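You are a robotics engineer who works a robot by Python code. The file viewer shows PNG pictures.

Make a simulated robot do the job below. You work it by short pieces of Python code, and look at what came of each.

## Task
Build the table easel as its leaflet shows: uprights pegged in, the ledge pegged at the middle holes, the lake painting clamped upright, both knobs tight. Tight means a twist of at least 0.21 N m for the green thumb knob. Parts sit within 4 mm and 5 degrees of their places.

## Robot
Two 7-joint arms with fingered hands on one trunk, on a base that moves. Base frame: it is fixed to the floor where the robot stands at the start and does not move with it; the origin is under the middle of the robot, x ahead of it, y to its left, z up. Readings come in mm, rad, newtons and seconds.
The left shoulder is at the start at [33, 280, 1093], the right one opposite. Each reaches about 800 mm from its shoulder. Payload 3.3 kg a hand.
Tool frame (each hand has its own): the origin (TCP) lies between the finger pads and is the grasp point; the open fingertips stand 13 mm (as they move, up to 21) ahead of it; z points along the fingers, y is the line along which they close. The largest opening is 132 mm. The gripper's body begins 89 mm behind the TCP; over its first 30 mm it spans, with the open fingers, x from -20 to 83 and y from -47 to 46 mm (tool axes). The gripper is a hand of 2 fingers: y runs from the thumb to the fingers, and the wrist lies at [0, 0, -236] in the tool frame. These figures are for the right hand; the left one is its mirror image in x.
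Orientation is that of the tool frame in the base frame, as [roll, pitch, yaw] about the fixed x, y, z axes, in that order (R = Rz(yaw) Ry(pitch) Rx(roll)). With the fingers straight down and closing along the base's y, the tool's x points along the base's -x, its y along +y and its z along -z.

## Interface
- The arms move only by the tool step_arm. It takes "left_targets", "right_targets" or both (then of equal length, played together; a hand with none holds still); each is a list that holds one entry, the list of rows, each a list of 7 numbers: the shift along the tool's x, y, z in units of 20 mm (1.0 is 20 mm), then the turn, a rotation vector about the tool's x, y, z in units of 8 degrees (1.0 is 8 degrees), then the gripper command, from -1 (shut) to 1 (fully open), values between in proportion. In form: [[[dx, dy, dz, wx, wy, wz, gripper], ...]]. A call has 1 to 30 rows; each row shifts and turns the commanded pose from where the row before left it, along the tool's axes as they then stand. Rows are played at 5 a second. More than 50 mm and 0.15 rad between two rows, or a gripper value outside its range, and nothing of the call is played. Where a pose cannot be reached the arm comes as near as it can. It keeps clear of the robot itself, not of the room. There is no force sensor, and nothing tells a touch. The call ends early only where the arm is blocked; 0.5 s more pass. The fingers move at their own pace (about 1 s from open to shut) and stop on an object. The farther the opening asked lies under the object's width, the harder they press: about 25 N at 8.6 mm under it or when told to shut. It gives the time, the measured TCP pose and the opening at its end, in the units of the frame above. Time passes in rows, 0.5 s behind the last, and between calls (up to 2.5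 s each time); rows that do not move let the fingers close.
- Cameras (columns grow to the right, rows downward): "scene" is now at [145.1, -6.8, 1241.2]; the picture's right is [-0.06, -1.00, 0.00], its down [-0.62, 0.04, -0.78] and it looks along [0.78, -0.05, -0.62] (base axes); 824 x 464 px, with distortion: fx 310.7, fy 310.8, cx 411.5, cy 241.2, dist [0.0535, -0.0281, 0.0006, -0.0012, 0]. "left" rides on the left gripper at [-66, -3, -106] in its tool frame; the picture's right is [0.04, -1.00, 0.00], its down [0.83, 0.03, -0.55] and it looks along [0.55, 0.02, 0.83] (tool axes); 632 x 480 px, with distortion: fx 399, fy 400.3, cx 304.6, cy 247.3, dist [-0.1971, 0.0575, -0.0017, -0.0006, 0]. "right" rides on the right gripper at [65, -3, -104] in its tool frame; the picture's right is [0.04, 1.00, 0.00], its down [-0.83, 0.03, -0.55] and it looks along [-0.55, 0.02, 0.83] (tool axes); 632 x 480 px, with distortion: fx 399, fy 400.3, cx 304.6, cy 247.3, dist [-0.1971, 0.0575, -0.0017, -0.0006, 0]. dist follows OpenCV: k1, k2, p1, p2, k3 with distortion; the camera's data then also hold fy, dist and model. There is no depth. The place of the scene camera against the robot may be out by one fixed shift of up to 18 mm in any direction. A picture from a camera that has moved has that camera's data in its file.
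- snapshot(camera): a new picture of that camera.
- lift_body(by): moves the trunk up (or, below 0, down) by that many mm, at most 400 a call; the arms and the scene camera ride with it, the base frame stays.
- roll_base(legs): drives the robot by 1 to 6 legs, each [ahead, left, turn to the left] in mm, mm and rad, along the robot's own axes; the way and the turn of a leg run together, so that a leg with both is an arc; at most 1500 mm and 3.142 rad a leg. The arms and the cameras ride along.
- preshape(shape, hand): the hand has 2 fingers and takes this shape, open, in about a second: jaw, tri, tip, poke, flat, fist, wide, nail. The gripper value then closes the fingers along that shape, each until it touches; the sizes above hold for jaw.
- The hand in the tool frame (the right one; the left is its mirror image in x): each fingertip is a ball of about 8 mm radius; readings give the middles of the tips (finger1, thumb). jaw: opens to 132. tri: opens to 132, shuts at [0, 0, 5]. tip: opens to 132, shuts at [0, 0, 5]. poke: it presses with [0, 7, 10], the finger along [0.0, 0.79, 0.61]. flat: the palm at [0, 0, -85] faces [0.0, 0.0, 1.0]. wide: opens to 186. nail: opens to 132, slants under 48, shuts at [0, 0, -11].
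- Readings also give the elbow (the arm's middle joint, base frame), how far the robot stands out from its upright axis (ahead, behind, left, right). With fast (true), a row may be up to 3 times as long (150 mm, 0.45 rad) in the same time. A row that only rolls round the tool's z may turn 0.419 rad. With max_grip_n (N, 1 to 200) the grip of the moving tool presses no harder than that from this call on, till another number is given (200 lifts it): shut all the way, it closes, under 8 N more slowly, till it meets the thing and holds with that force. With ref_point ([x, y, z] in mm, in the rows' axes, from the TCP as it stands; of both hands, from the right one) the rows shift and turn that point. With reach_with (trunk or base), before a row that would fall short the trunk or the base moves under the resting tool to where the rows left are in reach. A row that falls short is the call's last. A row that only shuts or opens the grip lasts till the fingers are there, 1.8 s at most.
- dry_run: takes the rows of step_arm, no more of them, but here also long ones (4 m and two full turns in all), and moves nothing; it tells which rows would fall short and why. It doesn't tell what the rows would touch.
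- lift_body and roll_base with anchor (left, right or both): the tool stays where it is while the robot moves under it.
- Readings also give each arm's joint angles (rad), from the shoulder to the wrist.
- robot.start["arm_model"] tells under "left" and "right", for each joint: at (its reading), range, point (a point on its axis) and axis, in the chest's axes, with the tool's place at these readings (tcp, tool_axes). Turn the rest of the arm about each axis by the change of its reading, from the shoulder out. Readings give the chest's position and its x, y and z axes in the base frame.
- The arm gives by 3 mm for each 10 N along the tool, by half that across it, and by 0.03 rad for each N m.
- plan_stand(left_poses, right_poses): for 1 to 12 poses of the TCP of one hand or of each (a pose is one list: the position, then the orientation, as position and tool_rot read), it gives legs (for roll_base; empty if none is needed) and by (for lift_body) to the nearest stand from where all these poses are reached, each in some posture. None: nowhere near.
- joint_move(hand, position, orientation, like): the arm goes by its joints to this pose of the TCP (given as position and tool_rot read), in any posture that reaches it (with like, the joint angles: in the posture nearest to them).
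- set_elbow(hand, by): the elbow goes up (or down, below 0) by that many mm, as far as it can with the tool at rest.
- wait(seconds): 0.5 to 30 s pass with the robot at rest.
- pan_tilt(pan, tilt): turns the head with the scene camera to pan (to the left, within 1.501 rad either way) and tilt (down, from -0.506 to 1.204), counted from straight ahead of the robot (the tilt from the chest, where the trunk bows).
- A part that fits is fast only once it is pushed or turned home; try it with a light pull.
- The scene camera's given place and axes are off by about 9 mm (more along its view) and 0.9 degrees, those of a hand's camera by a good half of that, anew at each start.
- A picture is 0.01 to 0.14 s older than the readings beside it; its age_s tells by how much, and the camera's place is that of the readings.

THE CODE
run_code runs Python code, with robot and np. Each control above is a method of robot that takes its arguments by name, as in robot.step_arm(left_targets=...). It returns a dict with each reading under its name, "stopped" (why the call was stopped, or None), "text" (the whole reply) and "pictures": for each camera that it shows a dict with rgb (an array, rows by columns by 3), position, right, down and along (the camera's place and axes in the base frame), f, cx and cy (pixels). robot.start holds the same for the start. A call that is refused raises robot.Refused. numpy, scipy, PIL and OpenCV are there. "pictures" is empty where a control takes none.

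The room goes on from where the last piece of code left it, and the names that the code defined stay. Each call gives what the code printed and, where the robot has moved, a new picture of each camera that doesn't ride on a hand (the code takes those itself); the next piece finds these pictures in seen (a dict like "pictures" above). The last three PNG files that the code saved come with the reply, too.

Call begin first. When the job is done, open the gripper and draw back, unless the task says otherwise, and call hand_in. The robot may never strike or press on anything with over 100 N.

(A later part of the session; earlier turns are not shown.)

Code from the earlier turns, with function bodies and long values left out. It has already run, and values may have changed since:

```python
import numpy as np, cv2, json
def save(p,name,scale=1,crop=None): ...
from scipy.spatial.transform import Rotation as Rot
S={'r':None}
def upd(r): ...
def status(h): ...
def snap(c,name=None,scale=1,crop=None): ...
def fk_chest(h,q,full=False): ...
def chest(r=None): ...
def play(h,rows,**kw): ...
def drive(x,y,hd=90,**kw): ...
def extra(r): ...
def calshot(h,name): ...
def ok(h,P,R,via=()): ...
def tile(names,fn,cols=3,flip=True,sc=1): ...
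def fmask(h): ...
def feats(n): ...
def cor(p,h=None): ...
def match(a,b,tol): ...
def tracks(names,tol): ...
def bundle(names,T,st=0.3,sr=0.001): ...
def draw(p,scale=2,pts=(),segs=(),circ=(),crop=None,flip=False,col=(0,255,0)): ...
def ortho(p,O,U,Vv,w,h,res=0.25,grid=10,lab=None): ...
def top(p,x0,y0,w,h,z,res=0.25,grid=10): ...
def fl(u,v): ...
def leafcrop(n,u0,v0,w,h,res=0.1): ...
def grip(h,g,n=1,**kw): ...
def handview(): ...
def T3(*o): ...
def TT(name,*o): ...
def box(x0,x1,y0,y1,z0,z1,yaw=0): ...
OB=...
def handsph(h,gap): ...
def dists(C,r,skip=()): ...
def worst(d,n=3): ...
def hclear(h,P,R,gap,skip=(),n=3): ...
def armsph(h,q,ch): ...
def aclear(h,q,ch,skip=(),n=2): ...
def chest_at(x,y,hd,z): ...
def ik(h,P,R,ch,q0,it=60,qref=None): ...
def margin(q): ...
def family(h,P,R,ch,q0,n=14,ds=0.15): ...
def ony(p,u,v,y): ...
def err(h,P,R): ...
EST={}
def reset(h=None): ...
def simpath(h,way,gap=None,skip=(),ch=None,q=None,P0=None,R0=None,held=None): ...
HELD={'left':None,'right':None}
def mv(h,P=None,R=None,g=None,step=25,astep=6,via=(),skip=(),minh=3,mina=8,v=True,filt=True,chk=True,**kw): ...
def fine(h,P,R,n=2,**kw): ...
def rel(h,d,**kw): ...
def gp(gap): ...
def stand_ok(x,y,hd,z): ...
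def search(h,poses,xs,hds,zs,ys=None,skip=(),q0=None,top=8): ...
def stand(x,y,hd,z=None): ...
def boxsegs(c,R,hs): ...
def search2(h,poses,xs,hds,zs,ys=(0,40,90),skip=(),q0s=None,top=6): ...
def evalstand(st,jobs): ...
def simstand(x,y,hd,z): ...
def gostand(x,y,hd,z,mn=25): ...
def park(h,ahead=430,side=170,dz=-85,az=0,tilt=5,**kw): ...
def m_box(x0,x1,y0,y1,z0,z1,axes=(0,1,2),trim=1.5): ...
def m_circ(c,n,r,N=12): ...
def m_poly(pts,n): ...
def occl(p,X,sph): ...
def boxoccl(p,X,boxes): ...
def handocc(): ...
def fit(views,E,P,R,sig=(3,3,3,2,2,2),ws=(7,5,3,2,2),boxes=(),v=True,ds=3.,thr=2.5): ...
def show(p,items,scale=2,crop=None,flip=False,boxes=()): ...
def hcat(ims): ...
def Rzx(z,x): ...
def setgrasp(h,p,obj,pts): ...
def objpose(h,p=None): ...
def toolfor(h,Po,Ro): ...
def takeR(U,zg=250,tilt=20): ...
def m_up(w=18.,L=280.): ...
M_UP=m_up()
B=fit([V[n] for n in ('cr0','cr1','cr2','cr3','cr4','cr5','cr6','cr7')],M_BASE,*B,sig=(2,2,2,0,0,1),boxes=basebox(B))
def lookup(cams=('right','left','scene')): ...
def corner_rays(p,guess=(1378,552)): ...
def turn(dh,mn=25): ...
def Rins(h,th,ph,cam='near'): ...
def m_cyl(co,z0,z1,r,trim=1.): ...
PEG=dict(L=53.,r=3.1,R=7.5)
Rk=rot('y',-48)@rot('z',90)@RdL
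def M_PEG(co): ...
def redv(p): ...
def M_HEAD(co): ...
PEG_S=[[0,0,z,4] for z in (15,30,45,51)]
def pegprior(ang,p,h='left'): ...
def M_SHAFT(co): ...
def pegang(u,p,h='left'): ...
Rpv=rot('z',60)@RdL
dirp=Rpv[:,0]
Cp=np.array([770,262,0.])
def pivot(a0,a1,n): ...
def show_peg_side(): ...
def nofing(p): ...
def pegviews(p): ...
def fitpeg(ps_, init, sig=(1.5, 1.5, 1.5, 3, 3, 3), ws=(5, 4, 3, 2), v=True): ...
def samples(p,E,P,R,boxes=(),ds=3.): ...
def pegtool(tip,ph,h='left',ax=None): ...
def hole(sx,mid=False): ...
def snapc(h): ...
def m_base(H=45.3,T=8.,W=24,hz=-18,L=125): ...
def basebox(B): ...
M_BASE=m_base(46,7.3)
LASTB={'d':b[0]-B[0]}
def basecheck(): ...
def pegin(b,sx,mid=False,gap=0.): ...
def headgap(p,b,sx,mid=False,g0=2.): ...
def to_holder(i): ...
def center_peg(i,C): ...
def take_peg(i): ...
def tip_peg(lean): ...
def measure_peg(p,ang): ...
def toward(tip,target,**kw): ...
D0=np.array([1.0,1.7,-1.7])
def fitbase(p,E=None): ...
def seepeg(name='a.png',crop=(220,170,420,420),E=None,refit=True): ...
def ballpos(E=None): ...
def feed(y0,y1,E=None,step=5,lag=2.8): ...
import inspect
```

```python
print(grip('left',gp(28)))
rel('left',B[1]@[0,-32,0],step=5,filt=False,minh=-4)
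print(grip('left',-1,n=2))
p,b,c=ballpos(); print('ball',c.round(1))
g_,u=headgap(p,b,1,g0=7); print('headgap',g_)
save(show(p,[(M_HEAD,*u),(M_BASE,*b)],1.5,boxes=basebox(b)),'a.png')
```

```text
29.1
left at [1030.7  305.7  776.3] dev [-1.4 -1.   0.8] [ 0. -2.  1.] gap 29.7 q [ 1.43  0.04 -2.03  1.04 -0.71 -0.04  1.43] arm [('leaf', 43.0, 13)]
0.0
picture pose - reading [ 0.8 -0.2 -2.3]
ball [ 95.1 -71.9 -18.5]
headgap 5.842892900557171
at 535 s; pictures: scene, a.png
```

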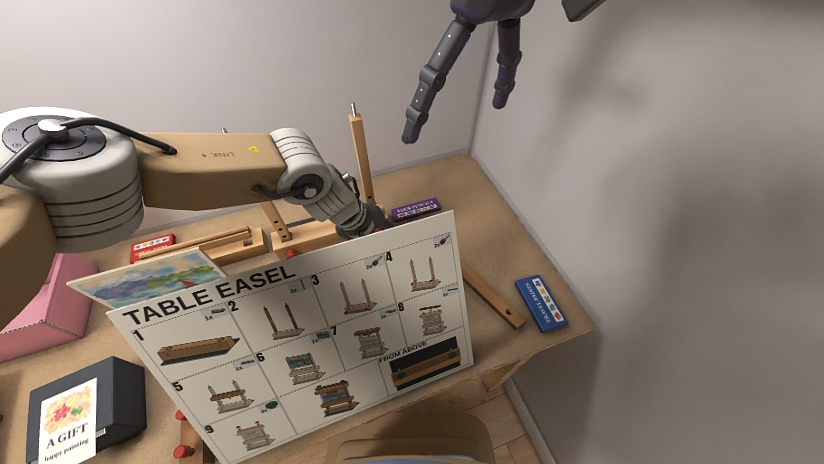

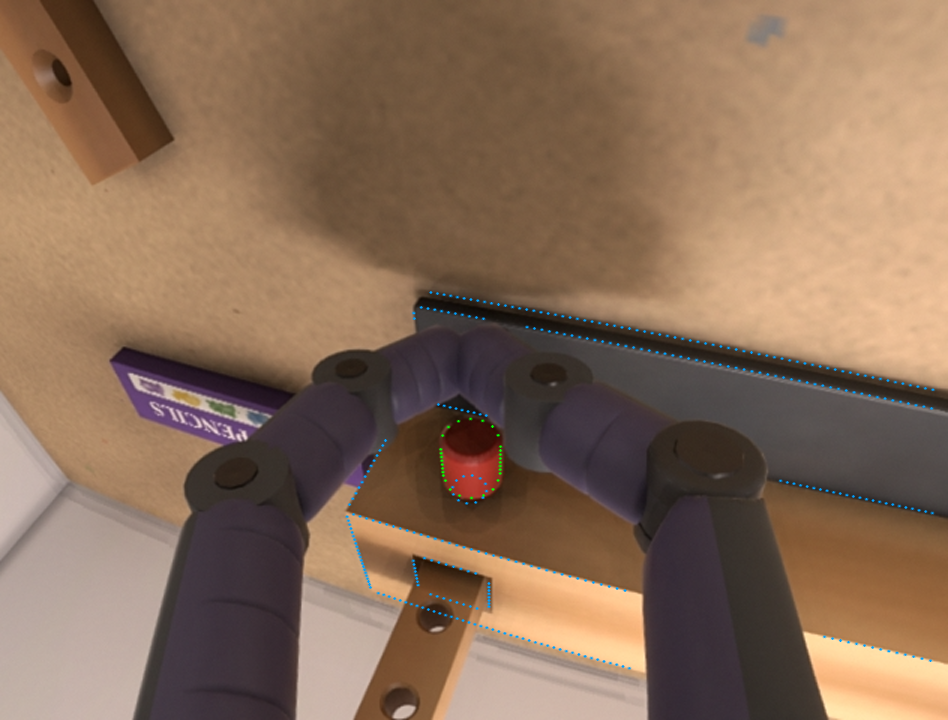

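```python
def pushhome(c,sx,mid,ystart,yend,zc):
    rel('left',B[1]@(np.array([sx*95,ystart,zc])-c),step=4,filt=False,minh=-12,v=False)
    p,b,c=ballpos(); print('start',c.round(1)); cy=ystart; off=c[1]-cy
    while cy<yend:
        cy+=2; d=rel('left',B[1]@[0,2,0],step=2,filt=False,chk=False,v=False)
        p,b,c=ballpos(); print('cmd',cy,'seen',c.round(1),'dev',d.round(1),'base',LASTB['d'].round(1))
        if cy-c[1]>3.2: break
    return p,b,c
p,b,c=pushhome(c,1,False,-56,-45,-18.5)
rel('left',B[1]@[0,-22,0],step=5,filt=False,chk=False)
print(grip('left',gp(30)))
p=snapc('left'); b=fitbase(p); g_,u=headgap(p,b,1); print('headgap',g_,LASTB['d'])
save(show(p,[(M_HEAD,*u),(M_BASE,*b)],1.5,boxes=basebox(b)),'a.png')
```

```text
picture pose - reading [-0.6 -1.3 -0.7]
start [ 96.  -54.7 -19.3]
picture pose - reading [ 0.7  0.9 -0.5]
cmd -54 seen [ 95.1 -52.  -19.8] dev [-1.1 -1.3 -0.3] base [ 1.4  1.6 -2. ]
picture pose - reading [ 0.6 -0.5 -1.8]
cmd -52 seen [ 95.6 -51.  -19.3] dev [-0.3 -0.9  1. ] base [ 1.5  1.5 -2.5]
picture pose - reading [ 0.7 -1.3  0.8]
cmd -50 seen [ 95.7 -48.8 -19.7] dev [-0.1 -0.9 -0.9] base [ 2.   0.8 -1.6]
picture pose - reading [ 0.9 -0.7  0.5]
cmd -48 seen [ 96.  -48.3 -20. ] dev [ 0.2 -2.5 -1.2] base [ 2.1  1.1 -1.8]
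picture pose - reading [ 2.   0.2 -1.4]
cmd -46 seen [ 96.  -48.  -20.1] dev [-0.9 -5.1  0.6] base [ 2.   1.  -1.8]
picture pose - reading [ 0.9 -0.9  0.1]
cmd -44 seen [ 96.2 -48.3 -20.1] dev [-0.2 -6.4 -1.1] base [ 1.8  1.3 -2. ]
left at [1030.9  312.2  775.2] dev [-1.2 -0.4 -0.3] [-1.  1. -0.] gap 0.0 q [ 1.42  0.04 -2.02  1.   -0.72 -0.02  1.4 ] arm [('leaf', 48.8, 13)]
30.5
picture pose - reading [ 1.4 -0.2 -1. ]
headgap 0.5743531335397385 [ 2.333  2.448 -3.057]
at 543 s; pictures: scene, a.png
```

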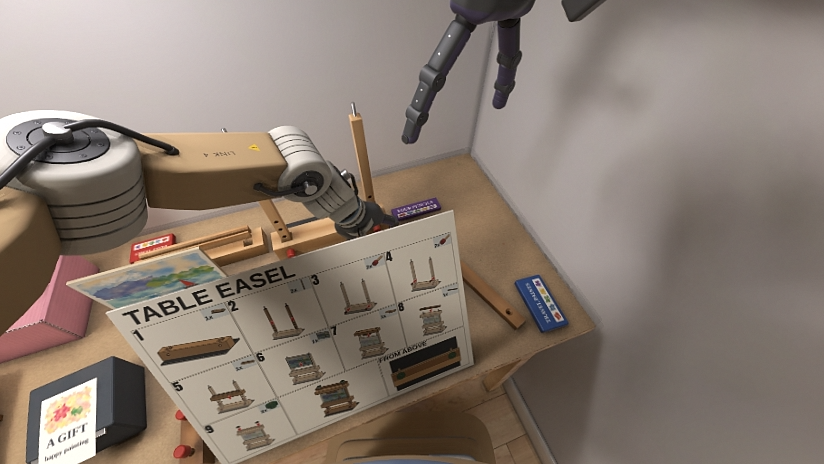

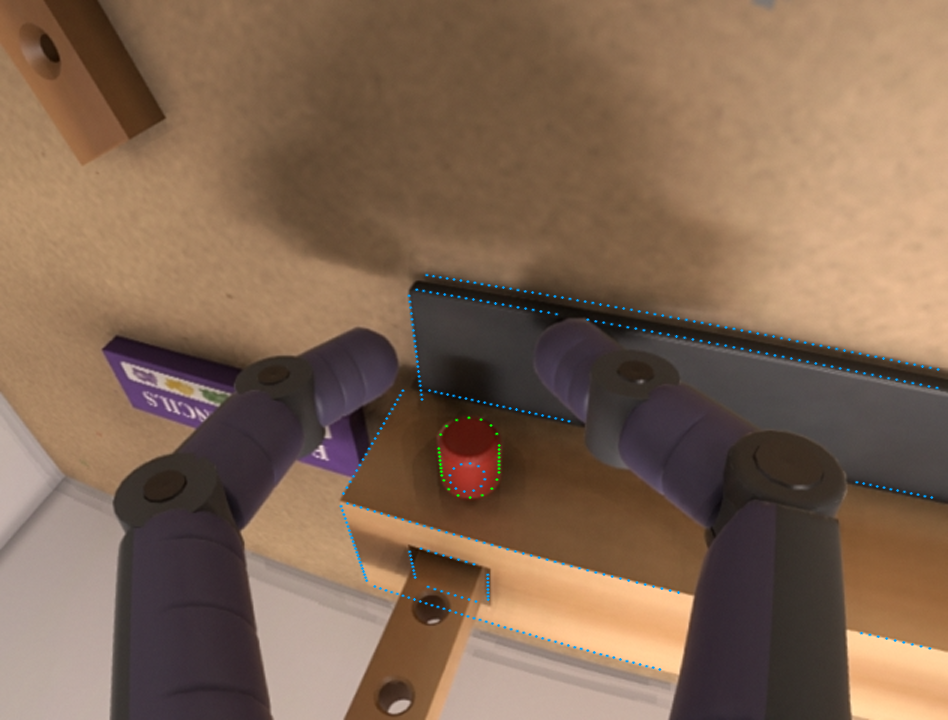

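```python
OB['pegBR']=box(1024,1040,334,352,765,781)
print(OB['upL'],OB['upR'])
print(Cp,dirp,Rpv,Rk)
P0,R0=EST['left'][:2]
mv('left',P0+[-10,-5,70],None,minh=0)
mv('left',[930,290,900],Rins('left',8,-10))
C=to_holder(3)
save(center_peg(3,C),'a.png')
```

```text
(array([842.5, 377.5, 924.5]), array([[1., 0., 0.],
       [0., 1., 0.],
       [0., 0., 1.]]), array([  9.5,   9.5, 133.5])) (array([1032.5,  375.5,  924.5]), array([[1., 0., 0.],
       [0., 1., 0.],
       [0., 0., 1.]]), array([  9.5,   9.5, 133.5]))
[770. 262.   0.] [-0.866  0.5    0.   ] [[-0.866  0.5    0.   ]
 [ 0.5    0.866  0.   ]
 [ 0.     0.    -1.   ]] [[-0.669  0.     0.743]
 [ 0.     1.     0.   ]
 [-0.743  0.    -0.669]]
left at [1022.5  307.1  846.1] dev [ 0.3 -0.5  0.6] [-1.  1. -0.] gap 30.7 q [ 1.58  0.13 -1.96  1.25 -0.84 -0.04  1.51] arm [('leaf', 65.5, 14)]
left at [928.3 290.6 900.5] dev [-1.7  0.6  0.5] [-1.  3.  1.] gap 30.8 q [ 1.78  0.31 -1.94  1.58 -1.09  0.02  1.64] arm [('upL', 90.3, 14)]
left at [769.9 298.7 930.9] dev [-0.1 -1.3  0.9] [-3. -2.  0.] gap 24.3 q [ 1.79  0.96 -1.85  1.79 -1.11  0.22  1.83] arm [('upL', 138.1, 14)]
left at [651.2 265.2 917.1] dev [ 1.2  0.2 -2.9] [4. 3. 3.] gap 24.3 q [ 1.6   1.52 -1.8   1.78 -0.91  0.5   2.11] arm [('leaf', 183.1, 14)]
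left at [627.   99.2 887. ] dev [0.6 2.6 2.5] [ 3.  2. -3.] gap 24.3 q [ 1.45  2.   -2.02  2.17 -0.69  0.5   2.05] arm [('gift', 178.0, 14)]
left at [650.   96.6 818.4] dev [ 1.4 -0.  -1.4] [-2. -3. -1.] gap 24.3 q [ 1.34  1.74 -2.33  2.05 -0.25  0.4   2.04] arm [('gift', 110.0, 14)]
ball - head [-3.  -0.  20.9]
picture pose - reading [ 1.4 -2.3 -1. ]
ball - head [-0.6  1.1 -0.5]
picture pose - reading [ 1.5  0.  -0.5]
ball - head [ 0.8  1.7 -0.9] [653.422  98.028 797.76 ]
at 558 s; pictures: scene, a.png
```

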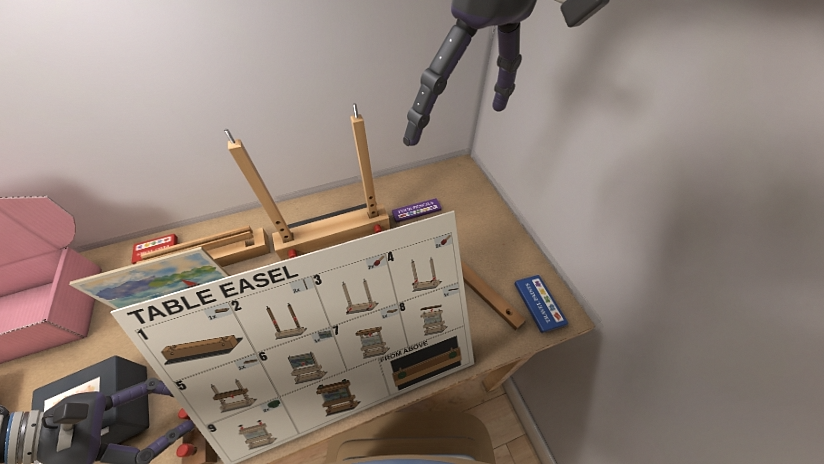

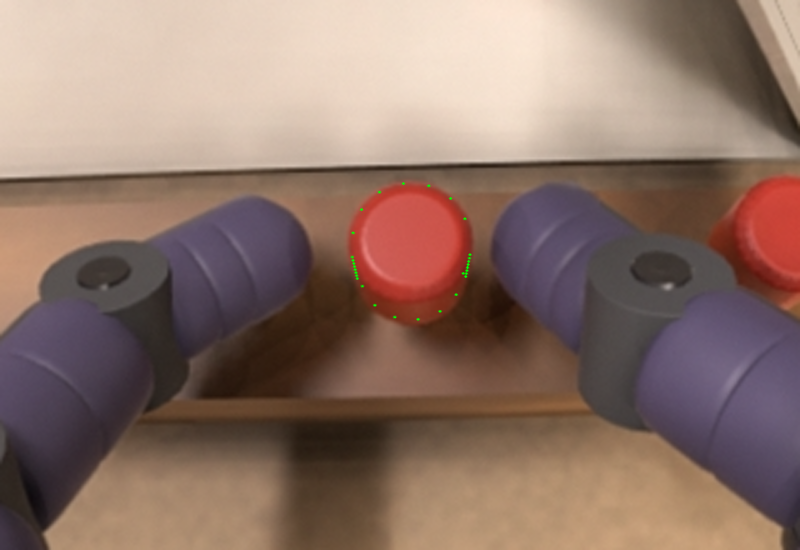

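```python
a=take_peg(3)
b_,c_=tip_peg(9)
u=measure_peg(c_,73)
save(hcat([draw(b_,2,crop=(150,100,470,480)),show(nofing(c_),[(M_PEG,*u)],2,crop=(150,100,470,480))]),'a.png')
```

```text
gap 13.3
left at [651.9  95.9 849. ] dev [-1.4 -1.4  1.6] [-1. -3.  0.] gap 13.2 q [ 1.2   1.79 -2.12  2.13 -0.3   0.39  2.07] arm [('gift', 139.0, 14)]
picture pose - reading [ 0.7  0.  -1. ]
left at [697.7 262.2 878.1] dev [-2.3  0.2 -1.9] [-1.  3. -3.] gap 13.2 q [ 1.4   1.29 -1.56  1.91 -1.07  0.14  2.27] arm [('leaf', 105.6, 14)]
left at [769.7 262.2 790.6] dev [-0.3  0.2  0.6] [-5. -3.  1.] gap 13.2 q [ 1.39  0.65 -1.75  1.61 -1.27 -0.17  2.36] arm [('leaf', 44.1, 14)]
left at [775.6 257.7 773.4] dev [ 1.1 -1.7 -0.9] [ 1. -0.  1.] gap 13.3 q [ 1.35  0.62 -1.76  1.59 -1.24 -0.2   2.35] arm [('leaf', 36.5, 14)]
left at [778.7 256.6 767.5] dev [ 0.7 -0.8  0.6] [2. 1. 1.] gap 13.3 q [ 1.34  0.6  -1.77  1.57 -1.23 -0.21  2.35] arm [('leaf', 34.6, 14)]
picture pose - reading [ 0.4 -0.4 -1.2]
left at [780.4 256.5 758.8] dev [-0.   0.5 -0.1] [-1.  2.  4.] gap 13.3 q [ 1.32  0.59 -1.77  1.54 -1.21 -0.22  2.34] arm [('leaf', 34.2, 14)]
picture pose - reading [1.9 0.9 0. ]
left at [779.8 255.4 758. ] dev [ 0.2 -1.  -0.9] [3. 3. 3.] gap 13.3 q [ 1.31  0.7  -1.77  1.54 -1.09 -0.08  2.21] arm [('leaf', 51.1, 14)]
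left at [779.5 255.3 793.3] dev [-0.1 -1.2 -0.6] [ 3. -3.  2.] gap 13.3 q [ 1.38  0.73 -1.73  1.62 -1.17 -0.06  2.27] arm [('leaf', 54.5, 14)]
picture pose - reading [ 1.5  0.8 -1. ]
fit P [781.8  255.59 789.21] d [ 0.03 -0.05  0.07] rot [0.42 1.5  0.79] n 71 med 0.32 sd [0.21 0.15 0.53 3.16 1.83 1.71]
(array([-0.5, -0. , -1.8]), np.float64(74.5), np.float64(-0.9))
at 576 s; pictures: scene, a.png
```

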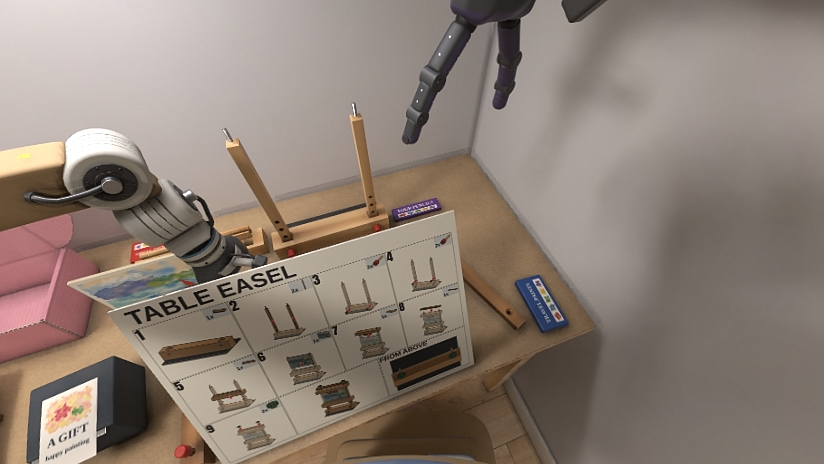

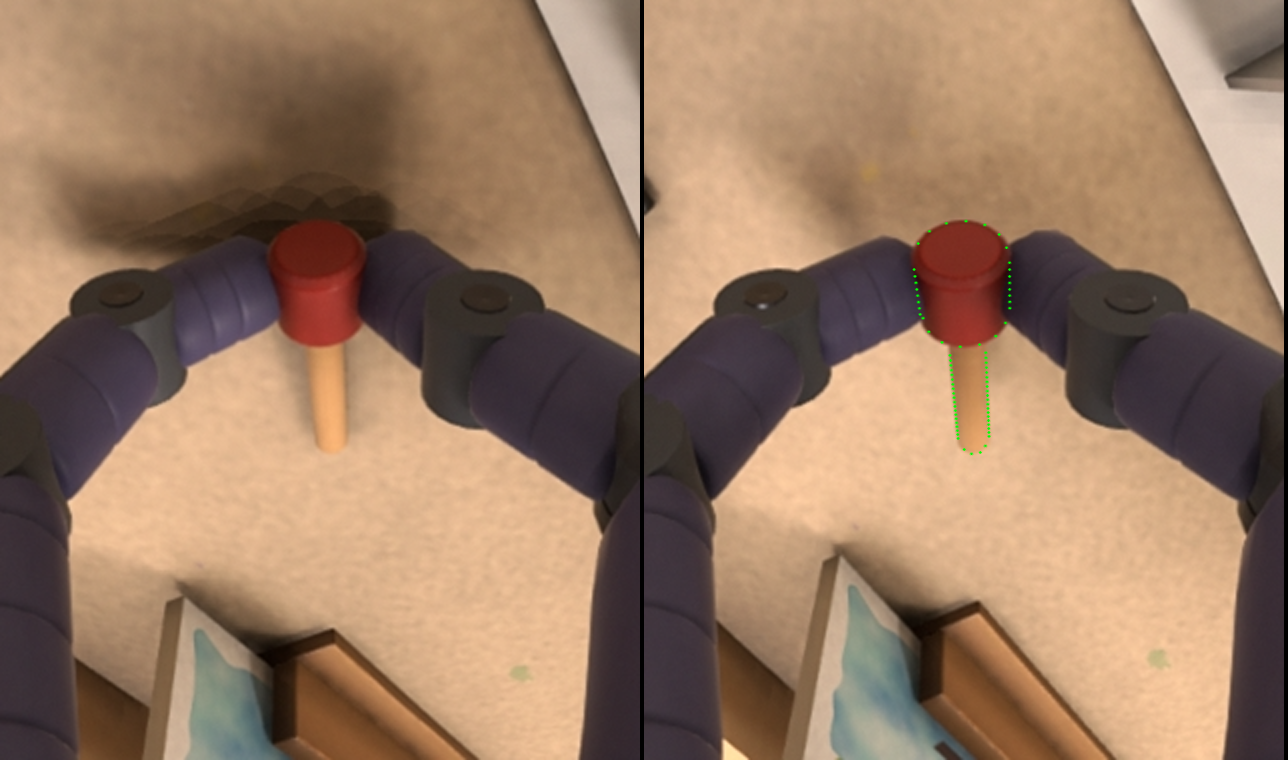

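```python
setgrasp('left',c_,u,PEG_S)
hs=HELD['left']
for sx in (-1,1):
  for ph in (0,-10,-20,-30):
    P1,R1=pegtool(hole(sx,True)+D0-15*B[1][:,1],ph); P2,_=pegtool(hole(sx,True)+D0+44*B[1][:,1],ph)
    HELD['left']=None
    s=simpath('left',[(P2,R1)],P0=P1,R0=R1,q=ik('left',P1,R1,chest(),S['r']['left_joint angles'])[0],gap=14)
    HELD['left']=hs
    print(sx,ph,s)
print(PEG)
```

```text
grasp [-0.5 -0.   3.2] ball centre in part [0.  1.6 0.9]
-1 0 {'hand': [('upL', -8.0, 24), ('base', 27.0, 0), ('pegBL', 37.9, 9)], 'arm': [('upL', 19.1, 14), ('leaf', 52.9, 14)], 'err': np.float64(0.0), 'margin': np.float64(0.28), 'q': array([ 1.575,  0.371, -1.944,  1.331, -1.127, -0.188,  1.297])}
-1 -10 {'hand': [('upL', -2.4, 9), ('base', 24.5, 9), ('pegBL', 35.3, 9)], 'arm': [('upL', 25.4, 14), ('leaf', 50.9, 14)], 'err': np.float64(0.0), 'margin': np.float64(0.44), 'q': array([ 1.535,  0.553, -1.881,  1.47 , -0.977, -0.218,  1.241])}
-1 -20 {'hand': [('upL', -3.0, 9), ('base', 22.0, 9), ('pegBL', 32.7, 9)], 'arm': [('leaf', 45.9, 14), ('upL', 47.8, 14)], 'err': np.float64(0.0), 'margin': np.float64(0.64), 'q': array([ 1.467,  0.712, -1.828,  1.553, -0.799, -0.201,  1.148])}
-1 -30 {'hand': [('upL', -3.7, 9), ('base', 19.8, 9), ('pegBL', 30.4, 9)], 'arm': [('leaf', 39.9, 14), ('upL', 76.2, 14)], 'err': np.float64(0.0), 'margin': np.float64(0.72), 'q': array([ 1.374,  0.839, -1.785,  1.587, -0.604, -0.13 ,  1.047])}
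1 0 {'hand': [('upR', -8.0, 24), ('base', 27.0, 0), ('pegBR', 37.9, 9)], 'arm': [('upR', 30.0, 14), ('leaf', 51.9, 14)], 'err': np.float64(14.5), 'margin': np.float64(0.0), 'q': array([ 1.519, -0.401, -2.566,  0.453, -0.848,  0.495,  1.532])}
1 -10 {'hand': [('upR', -2.4, 9), ('base', 24.5, 9), ('pegBR', 35.3, 9)], 'arm': [('upR', 25.4, 14), ('leaf', 51.1, 14)], 'err': np.float64(0.0), 'margin': np.float64(0.14), 'q': array([ 1.47 , -0.266, -2.08 ,  0.436, -0.969,  0.188,  1.22 ])}
1 -20 {'hand': [('upR', -3.0, 9), ('base', 22.0, 9), ('pegBR', 32.7, 9)], 'arm': [('leaf', 46.1, 14), ('upR', 47.8, 14)], 'err': np.float64(0.0), 'margin': np.float64(0.44), 'q': array([ 1.473,  0.035, -1.897,  0.897, -0.824, -0.046,  1.286])}
1 -30 {'hand': [('upR', -3.7, 9), ('base', 19.8, 9), ('pegBR', 30.4, 9)], 'arm': [('upL', 37.3, 13), ('leaf', 40.2, 14)], 'err': np.float64(0.0), 'margin': np.float64(0.62), 'q': array([ 1.412,  0.216, -1.835,  1.099, -0.642, -0.115,  1.259])}
{'L': 51.7, 'r': 3.3, 'R': 7.7, 'H': 7.9}
at 576 s; pictures: none, as the robot has not moved
```

```python
P1,R1=pegtool(hole(1,True)+D0-15*B[1][:,1],-20)
mv('left',[790,270,860],None)
mv('left',[930,270,880],R1)
fine('left',P1,R1,n=1,minh=2)
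def upfit(p,sx,b=None):
    b=b or fitbase(p); u0=(b[0]+b[1]@[sx*95,0,-36],b[1])
    E=[e for e in M_UP if e[0][:,2].max()>40 ]
    E=[(np.where(np.c_[np.zeros((len(e[0]),2)),e[0][:,2]<40]>0,42.,e[0]),e[1]) if len(e)==2 else e for e in E]
    uu=fit([nofing(p)],E,*u0,sig=(1,1,1,.5,.5,1),ws=(6,4,3,2),v=False); return b,uu,E
p=snapc('left'); b,uu,EU=upfit(p,1); u=fitpeg([p],objpose('left',p),sig=(.5,.5,.5,2,2,2),v=False)
print('upright in base',b[1].T@(uu[0]+uu[1]@[0,0,74]-b[0]),np.degrees(Rot.from_matrix(b[1].T@uu[1]).as_rotvec()),LASTB)
print('tip in upright',uu[1].T@(u[0]+PEG['L']*u[1][:,2]-uu[0]),uu[1].T@u[1][:,2],pegang(u,p))
save(hcat([show(nofing(p),[(M_PEG,*u),(EU,*uu),(M_BASE,*b)],1.5,boxes=basebox(b)),draw(p,3,crop=(220,170,420,420))]),'a.png')
```

```text
left at [789.9 269.3 858.8] dev [-0.1 -0.7 -1.2] [ 2. -1.  1.] gap 13.3 q [ 1.6   0.72 -1.79  1.68 -1.24  0.08  2.37] arm [('upL', 70.6, 14)]
Traceback (most recent call last):
  File "code109", line 3, in <module>
    mv('left',[930,270,880],R1)
    ~~^^^^^^^^^^^^^^^^^^^^^^^^^
  File "code31", line 34, in mv
    if s['hand'][0][1]<minh or s['arm'][0][1]<mina: raise Exception('clearance '+str(s))
                                                    ^^^^^^^^^^^^^^^^^^^^^^^^^^^^^^^^^^^^
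Exception: clearance {'hand': [('leaf', -3.2, 30), ('upL', 47.9, 6), ('paint', 60.7, 37)], 'arm': [('leaf', 47.5, 14), ('upL', 65.7, 14)], 'err': np.float64(0.0), 'margin': np.float64(0.24), 'q': array([ 1.627,  0.476, -1.861,  1.859, -0.983, -0.361,  1.679])}
at 578 s; pictures: scene
```

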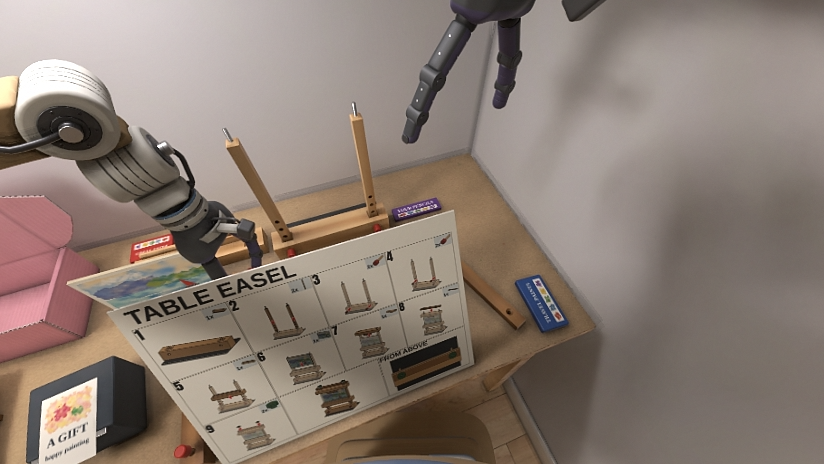

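```python
print(P1)
mv('left',[930,298,875],R1)
fine('left',P1,R1,n=1,minh=2)
def upfit(p,sx,b=None):
    b=b or fitbase(p); u0=(b[0]+b[1]@[sx*95,0,-36],b[1])
    E=m_box(-9,9,-9,9,40,278,axes=(2,))
    for z in (50,74,98): E+=m_circ([0,-9,z],[0,-1,0],3.9,10)
    uu=fit([nofing(p)],E,*u0,sig=(1,1,1,.5,.5,1),ws=(6,4,3,2),v=False); return b,uu,E
def seemid(sx,refit=True):
    p=snapc('left'); b,uu,EU=upfit(p,sx); u=objpose('left',p)
    if refit: u=fitpeg([p],u,sig=(.5,.5,.5,2,2,2),v=False)
    tip=uu[1].T@(u[0]+PEG['L']*u[1][:,2]-uu[0])-[0,0,74]
    print('hole in base',(b[1].T@(uu[0]+uu[1]@[0,0,74]-b[0])).round(1),np.degrees(Rot.from_matrix(b[1].T@uu[1]).as_rotvec()).round(1),LASTB['d'].round(1),'tip',tip.round(1),(uu[1].T@u[1][:,2]).round(3),pegang(u,p))
    save(hcat([show(nofing(p),[(M_PEG,*u),(EU,*uu),(M_BASE,*b)],1.5,boxes=basebox(b)),draw(p,3,crop=(220,170,420,420))]),'a.png')
    return p,b,uu,u,tip
p,b,uu,u,tip=seemid(1)
```

```text
[1031.704  301.024  831.472]
left at [933.  297.8 876. ] dev [ 3.  -0.2  1. ] [ 2. -0.  1.] gap 13.3 q [ 1.62  0.48 -1.86  1.76 -0.95 -0.31  1.58] arm [('leaf', 57.1, 14)]
left at [1031.3  300.2  832.4] dev [-0.4 -0.9  0.9] [-1.  8.  2.] gap 13.3 q [ 1.52  0.12 -1.89  1.3  -0.88 -0.24  1.53] arm [('leaf', 31.1, 14)]
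hole in base [94.4  0.  37.6] [ 0.1 -0.1 -0. ] [ 1.   2.3 -2.3] tip [ -0.  -25.8   1.9] [ 0.001  1.    -0.002] (array([-0.5, -0.1, -1.9]), np.float64(74.6), np.float64(-0.9))
at 583 s; pictures: scene, a.png
```

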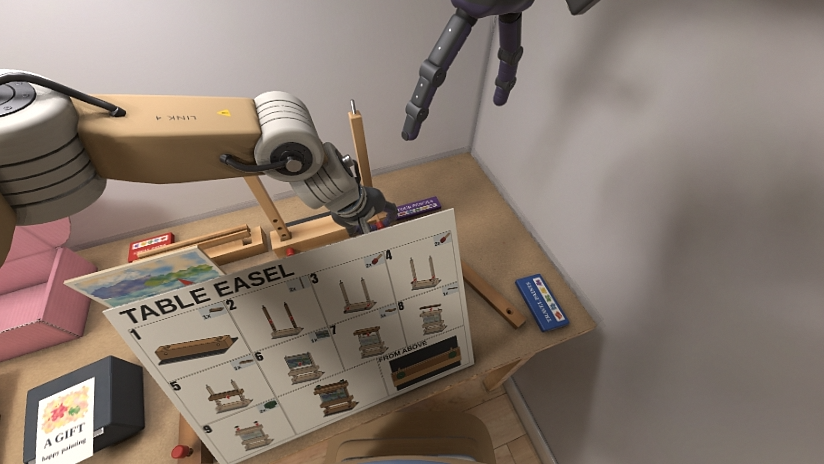

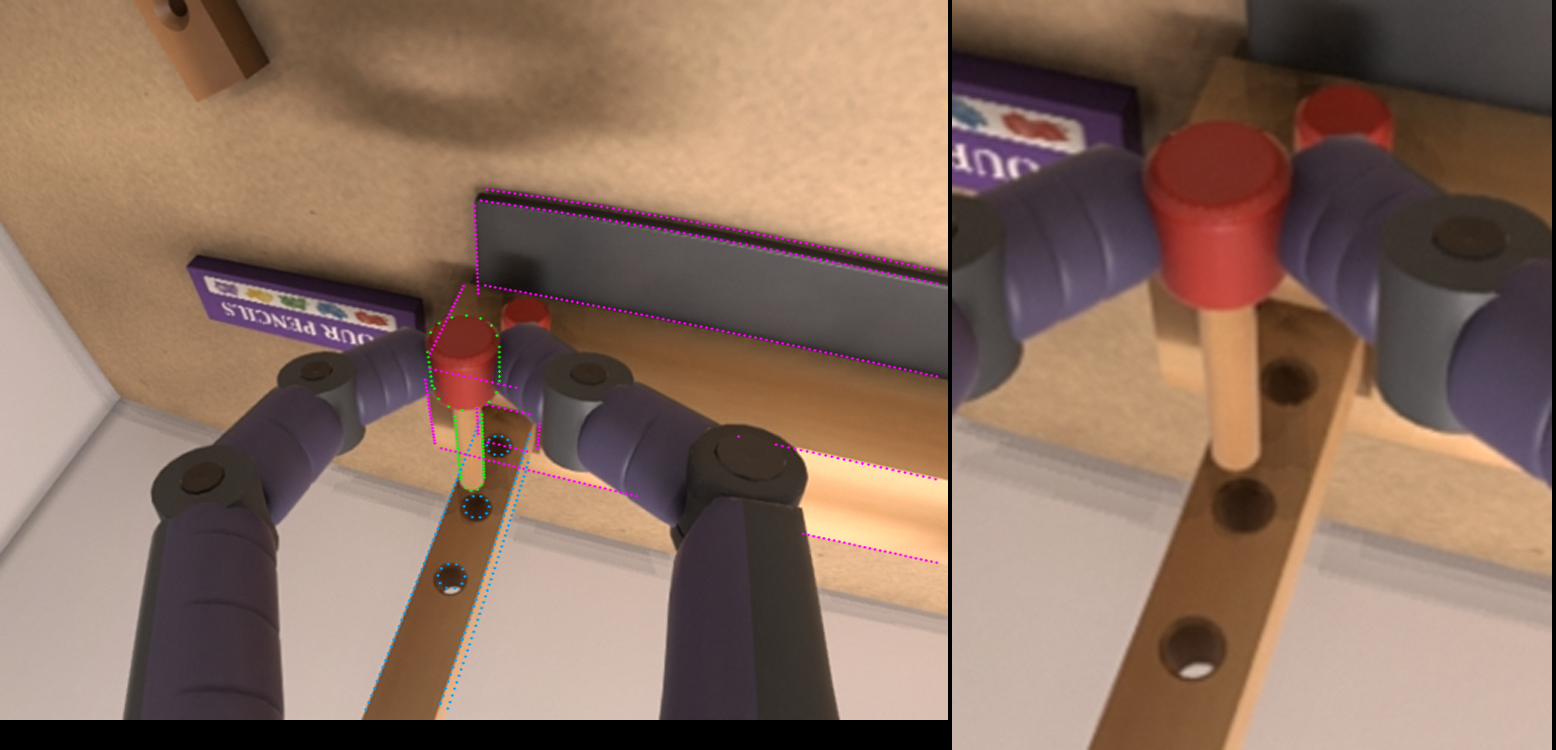

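```python
HELD['left']=None
toward(tip,[0,-12,0.2],step=4)
p,b,uu,u,tip=seemid(1)
```

```text
left at [1030.4  315.7  829.9] dev [-1.3  1.3 -0.3] [-0.  5.  1.] gap 13.3 q [ 1.52  0.11 -1.9   1.23 -0.86 -0.21  1.48] arm [('leaf', 42.5, 14)]
picture pose - reading [ 0.6  0.8 -0.6]
hole in base [94.4  0.9 39.1] [-0.5 -0.2 -0. ] [ 2.3  4.1 -1.8] tip [ -1.7 -12.2  -2.2] [0.001 1.    0.025] (array([-0.6, -0. , -2. ]), np.float64(75.5), np.float64(-0.7))
at 584 s; pictures: scene, a.png
```

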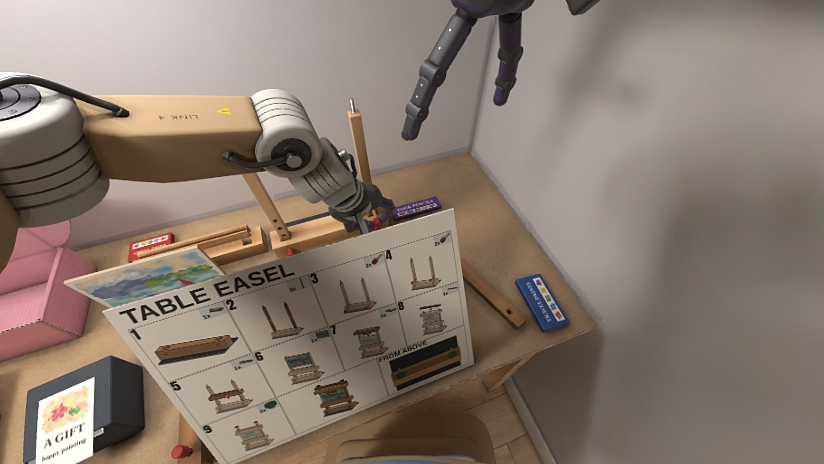

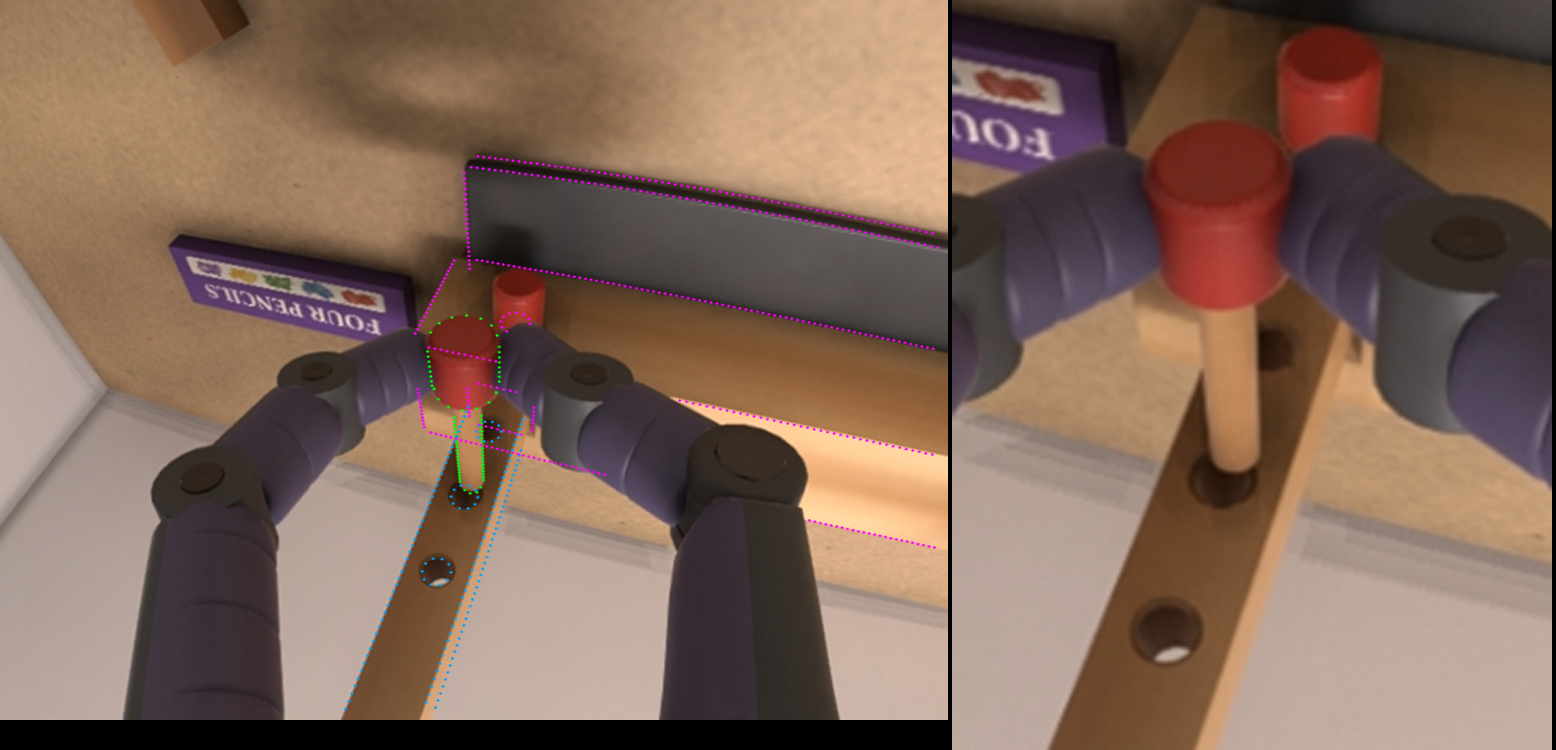

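```python
def shiftE(E,d): return [(e[0]+np.array(d,float),)+tuple(e[1:]) for e in E]
def M_UPM(sx,r=4.6):
    E=m_box(-9,9,-9,9,40,278,axes=(2,))
    for z in (50,74,98): E+=m_circ([0,-9,z],[0,-1,0],r,12)
    return shiftE(E,[sx*95,0,-36])
for r in (3.9,4.3,4.7,5.1):
    E=M_BASE+M_UPM(1,r); b0=(B[0]+D0,B[1])
    bb=fit([nofing(p)],E,*b0,sig=(2,2,2,.3,.3,.3),boxes=basebox(b0),ws=(6,4,3,2),v=True)
    u=objpose('left',p); print(r,bb[1].T@(u[0]+PEG['L']*u[1][:,2]-bb[0])-[95,0,38])
E=M_BASE+M_UPM(1,4.7); bb=fit([nofing(p)],E,*b0,sig=(2,2,2,.3,.3,.3),boxes=basebox(b0),ws=(6,4,3,2),v=False)
save(show(nofing(p),[(M_PEG,*u),(E,*bb)],4,boxes=basebox(bb),crop=(230,200,420,440)),'a.png')
```

```text
fit P [939.34 380.47 790.22] d [ 0.74  2.34 -0.22] rot [ 0.71 -0.47  0.08] n 384 med 0.37 sd [0.06 0.14 0.14 0.13 0.06 0.08]
3.9 [ -1.297 -10.526  -2.49 ]
fit P [939.34 380.46 790.23] d [ 0.75  2.33 -0.21] rot [ 0.71 -0.48  0.08] n 382 med 0.38 sd [0.06 0.15 0.15 0.13 0.06 0.09]
4.3 [ -1.292 -10.508  -2.516]
fit P [939.31 380.26 790.52] d [0.71 2.13 0.07] rot [ 0.53 -0.46  0.12] n 382 med 0.38 sd [0.06 0.15 0.15 0.15 0.06 0.09]
4.7 [ -1.281 -10.496  -2.812]
fit P [939.3  380.29 790.5 ] d [0.71 2.16 0.06] rot [ 0.47 -0.43  0.15] n 382 med 0.37 sd [0.06 0.14 0.15 0.15 0.06 0.09]
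5.1 [ -1.302 -10.617  -2.758]
at 584 s; pictures: a.png
```

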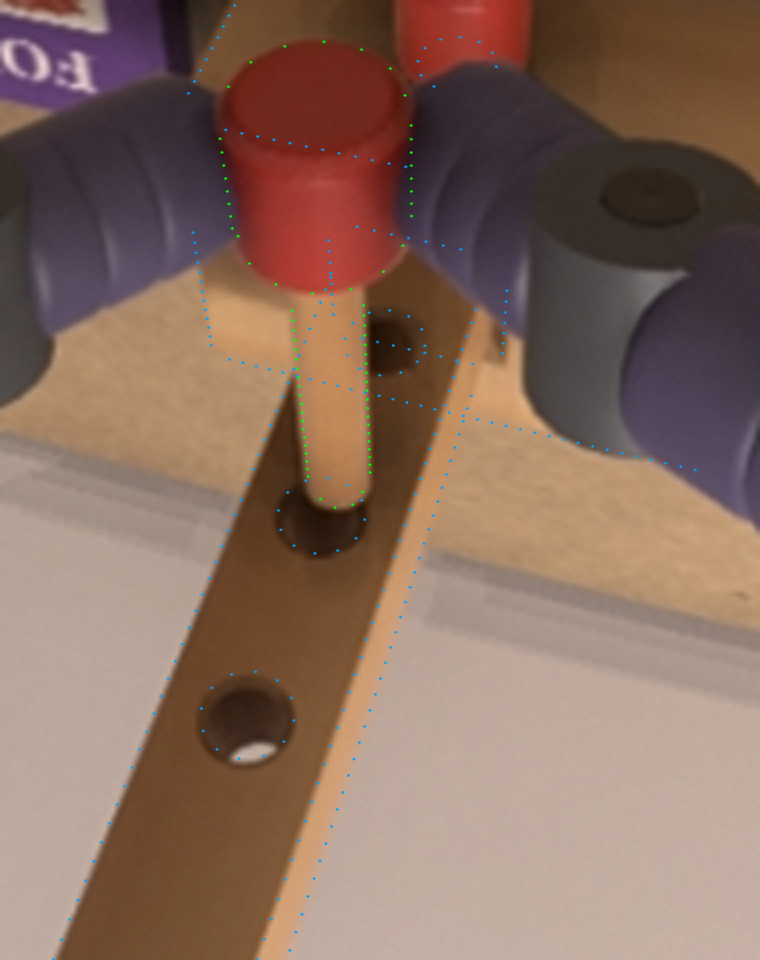

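```python
def seemid(sx,refit=False,name='a.png'):
    p=snapc('left'); E=M_BASE+M_UPM(sx,4.7); b0=(B[0]+D0,B[1])
    bb=fit([nofing(p)],E,*b0,sig=(1.5,1.5,1.5,.2,.2,.2),boxes=basebox(b0),ws=(6,4,3,2),v=False)
    u=objpose('left',p)
    if refit: u=fitpeg([p],u,sig=(.5,.5,.5,2,2,2),v=False)
    tip=bb[1].T@(u[0]+PEG['L']*u[1][:,2]-bb[0])-[sx*95,0,38]
    print('base d',(bb[0]-B[0]).round(1),'tip',tip.round(1),(bb[1].T@u[1][:,2]).round(3),pegang(u,p) if refit else '')
    save(hcat([show(nofing(p),[(M_PEG,*u),(E,*bb)],3,boxes=basebox(bb),crop=(220,170,420,440)),draw(p,3,crop=(220,170,420,440))]),name)
    return p,bb,u,tip
rel('left',B[1]@[1.3,-0.5,1.7],filt=False,minh=-1,step=2)
p,b,u,tip=seemid(1)
```

```text
left at [1031.5  315.4  830.4] dev [-1.4  1.4 -1.5] [1. 5. 1.] gap 13.3 q [ 1.52  0.11 -1.89  1.23 -0.87 -0.21  1.48] arm [('leaf', 42.9, 14)]
picture pose - reading [ 0.3 -1.   0. ]
base d [ 1.   1.7 -2.5] tip [  0.1 -10.7  -0.7] [ 0.001  1.    -0.003]
at 585 s; pictures: scene, a.png
```

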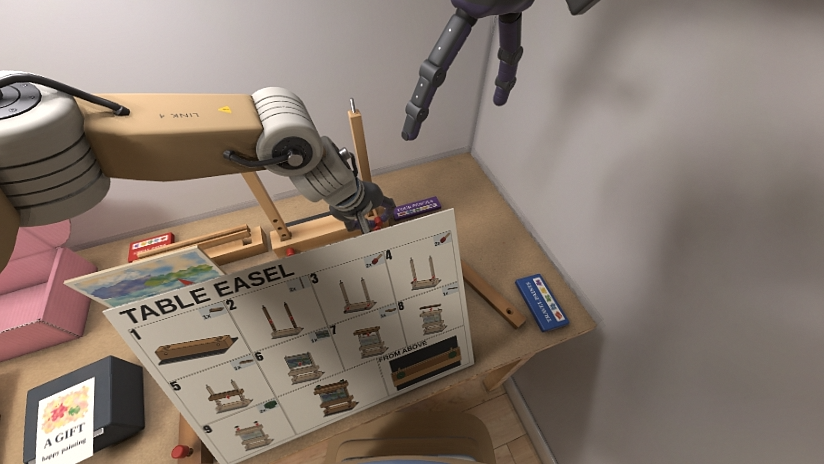

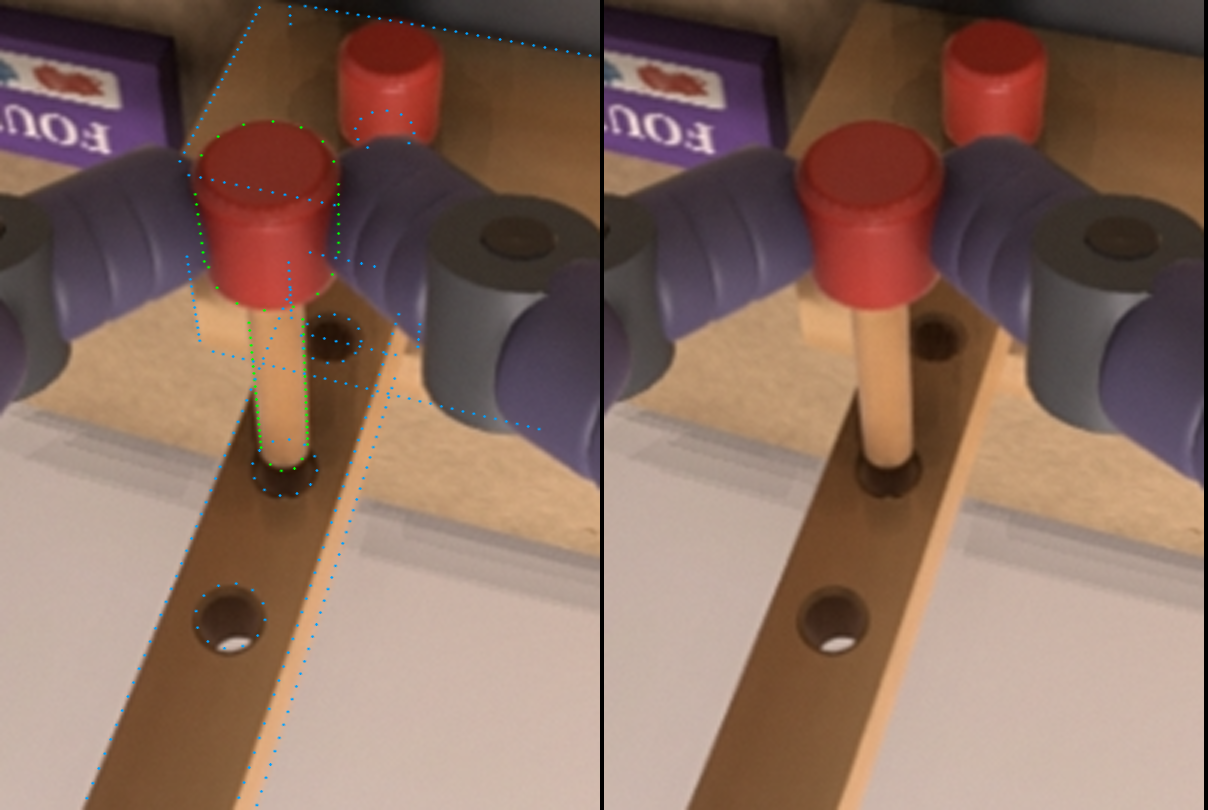

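```python
def feedmid(sx,y0,y1,step=3,lag=2.6):
    cy=y0
    while cy<y1-0.1:
        dy=min(step,y1-cy); cy+=dy
        d=rel('left',B[1]@[0,dy,0],step=2,filt=False,minh=-4,v=False)
        print('cmd',round(cy,1),'dev',d.round(1),'gap',S['r']['left_finger_gap'],end=' '); p,b,u,tip=seemid(sx)
        if ((cy-tip[1])-d[1])/2>lag: print('resistance'); break
    return p,b,u,tip
rel('left',[0,0,0.4],filt=False,minh=-1,v=False)
p,b,u,tip=feedmid(1,-10.7,-1.7)
```

```text
cmd -7.7 dev [-1.8  0.5 -1.3] gap 13.3 base d [ 0.4  2.8 -2.2] tip [ 0.8 -8.6 -0.2] [ 0.004  1.    -0.005] 
cmd -4.7 dev [-0.1 -0.9 -2. ] gap 13.3 picture pose - reading [-0.7  0.6  0.5]
base d [ 0.8  2.  -2.5] tip [ 0.5 -5.6  0. ] [ 0.003  1.    -0.009] 
cmd -1.7 dev [-0.8  1.6 -2.1] gap 13.3 picture pose - reading [ 0.8 -0.6  0.6]
base d [ 1.7  3.3 -2.6] tip [ 0.5 -2.7 -0. ] [ 0.004  1.    -0.01 ]
at 587 s; pictures: scene, a.png
```

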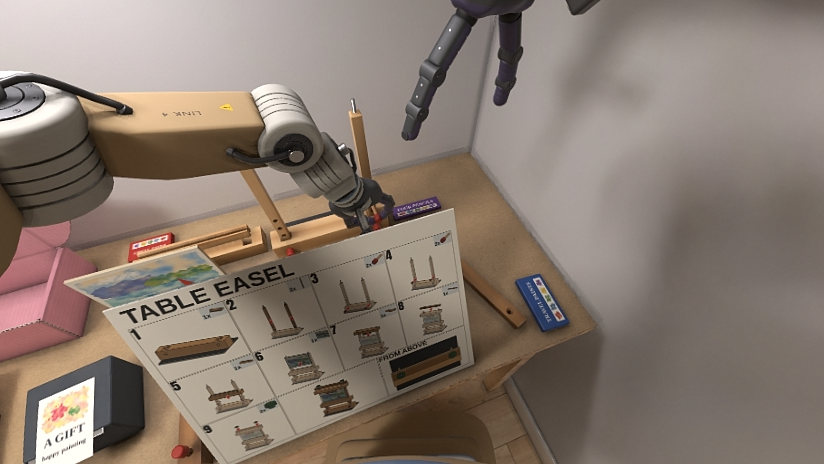

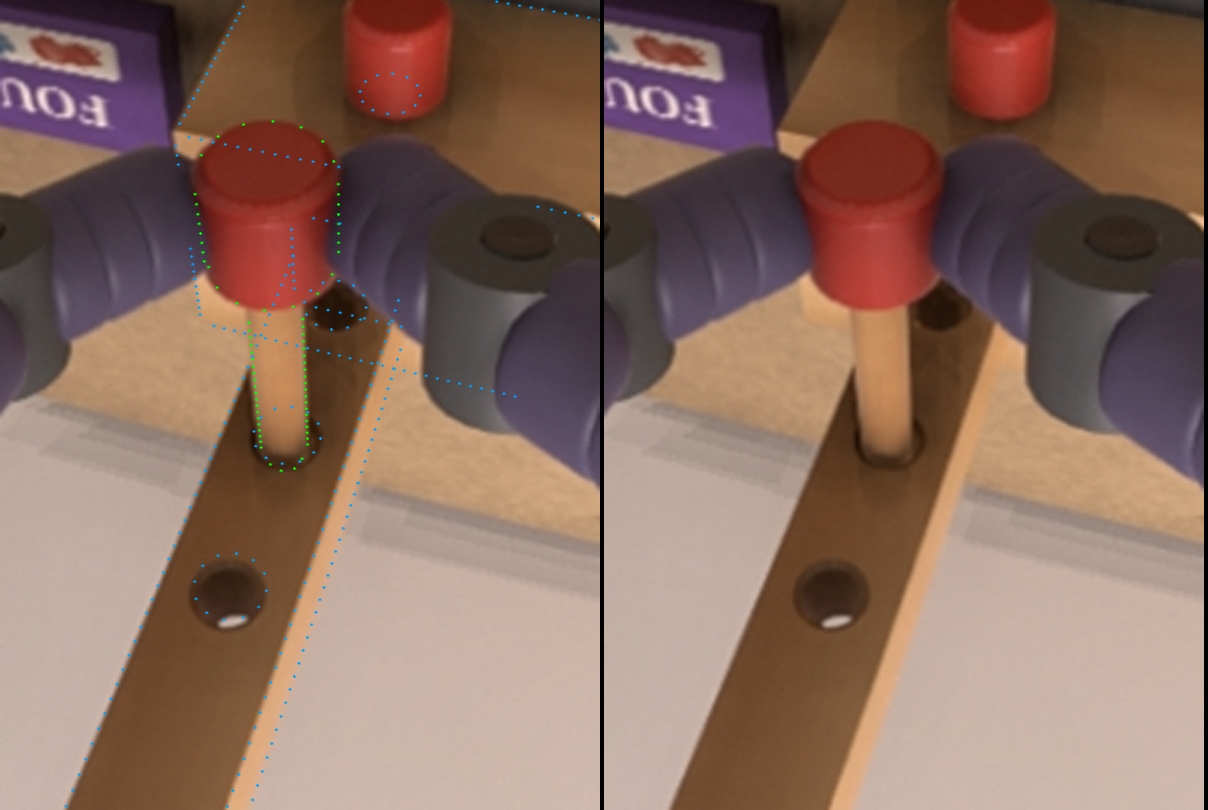

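```python
p,b,u,tip=feedmid(1,-2.7,26,step=5)
```

```text
cmd 2.3 dev [-1.   1.9 -0.8] gap 13.3 picture pose - reading [ 1.1 -0.8  0.8]
base d [ 1.8  2.9 -1.4] tip [0.5 3.3 0.1] [-0.004  1.    -0.005] 
cmd 7.3 dev [-0.3  1.6 -1.1] gap 13.3 picture pose - reading [ 0.2 -2.   0.3]
base d [ 1.6  3.1 -3. ] tip [0.3 6.6 1.4] [ 0.001  1.    -0.013] 
cmd 12.3 dev [-0.8 -0.4 -1. ] gap 13.3 picture pose - reading [ 0.8  1.2 -0.6]
base d [ 1.9  3.4 -3.4] tip [ 0.4 12.5  0.3] [ 0.     1.    -0.013] 
cmd 17.3 dev [-1.3  0.5  0.3] gap 13.3 picture pose - reading [ 1.3  0.6 -1.4]
base d [ 2.   3.5 -3.9] tip [ 0.2 17.6  1.3] [-0.     1.    -0.012] 
cmd 22.3 dev [-0.5  1.6 -0.5] gap 13.3 picture pose - reading [-0.5 -0.4 -1. ]
base d [ 0.8  3.  -3.7] tip [ 0.4 23.1  1. ] [ 0.001  1.    -0.013] 
cmd 26.0 dev [-1.2  0.4  0.2] gap 13.3 base d [ 0.5  2.8 -2.4] tip [ 0.5 26.7  1. ] [ 0.001  1.    -0.015]
at 593 s; pictures: scene, a.png
```

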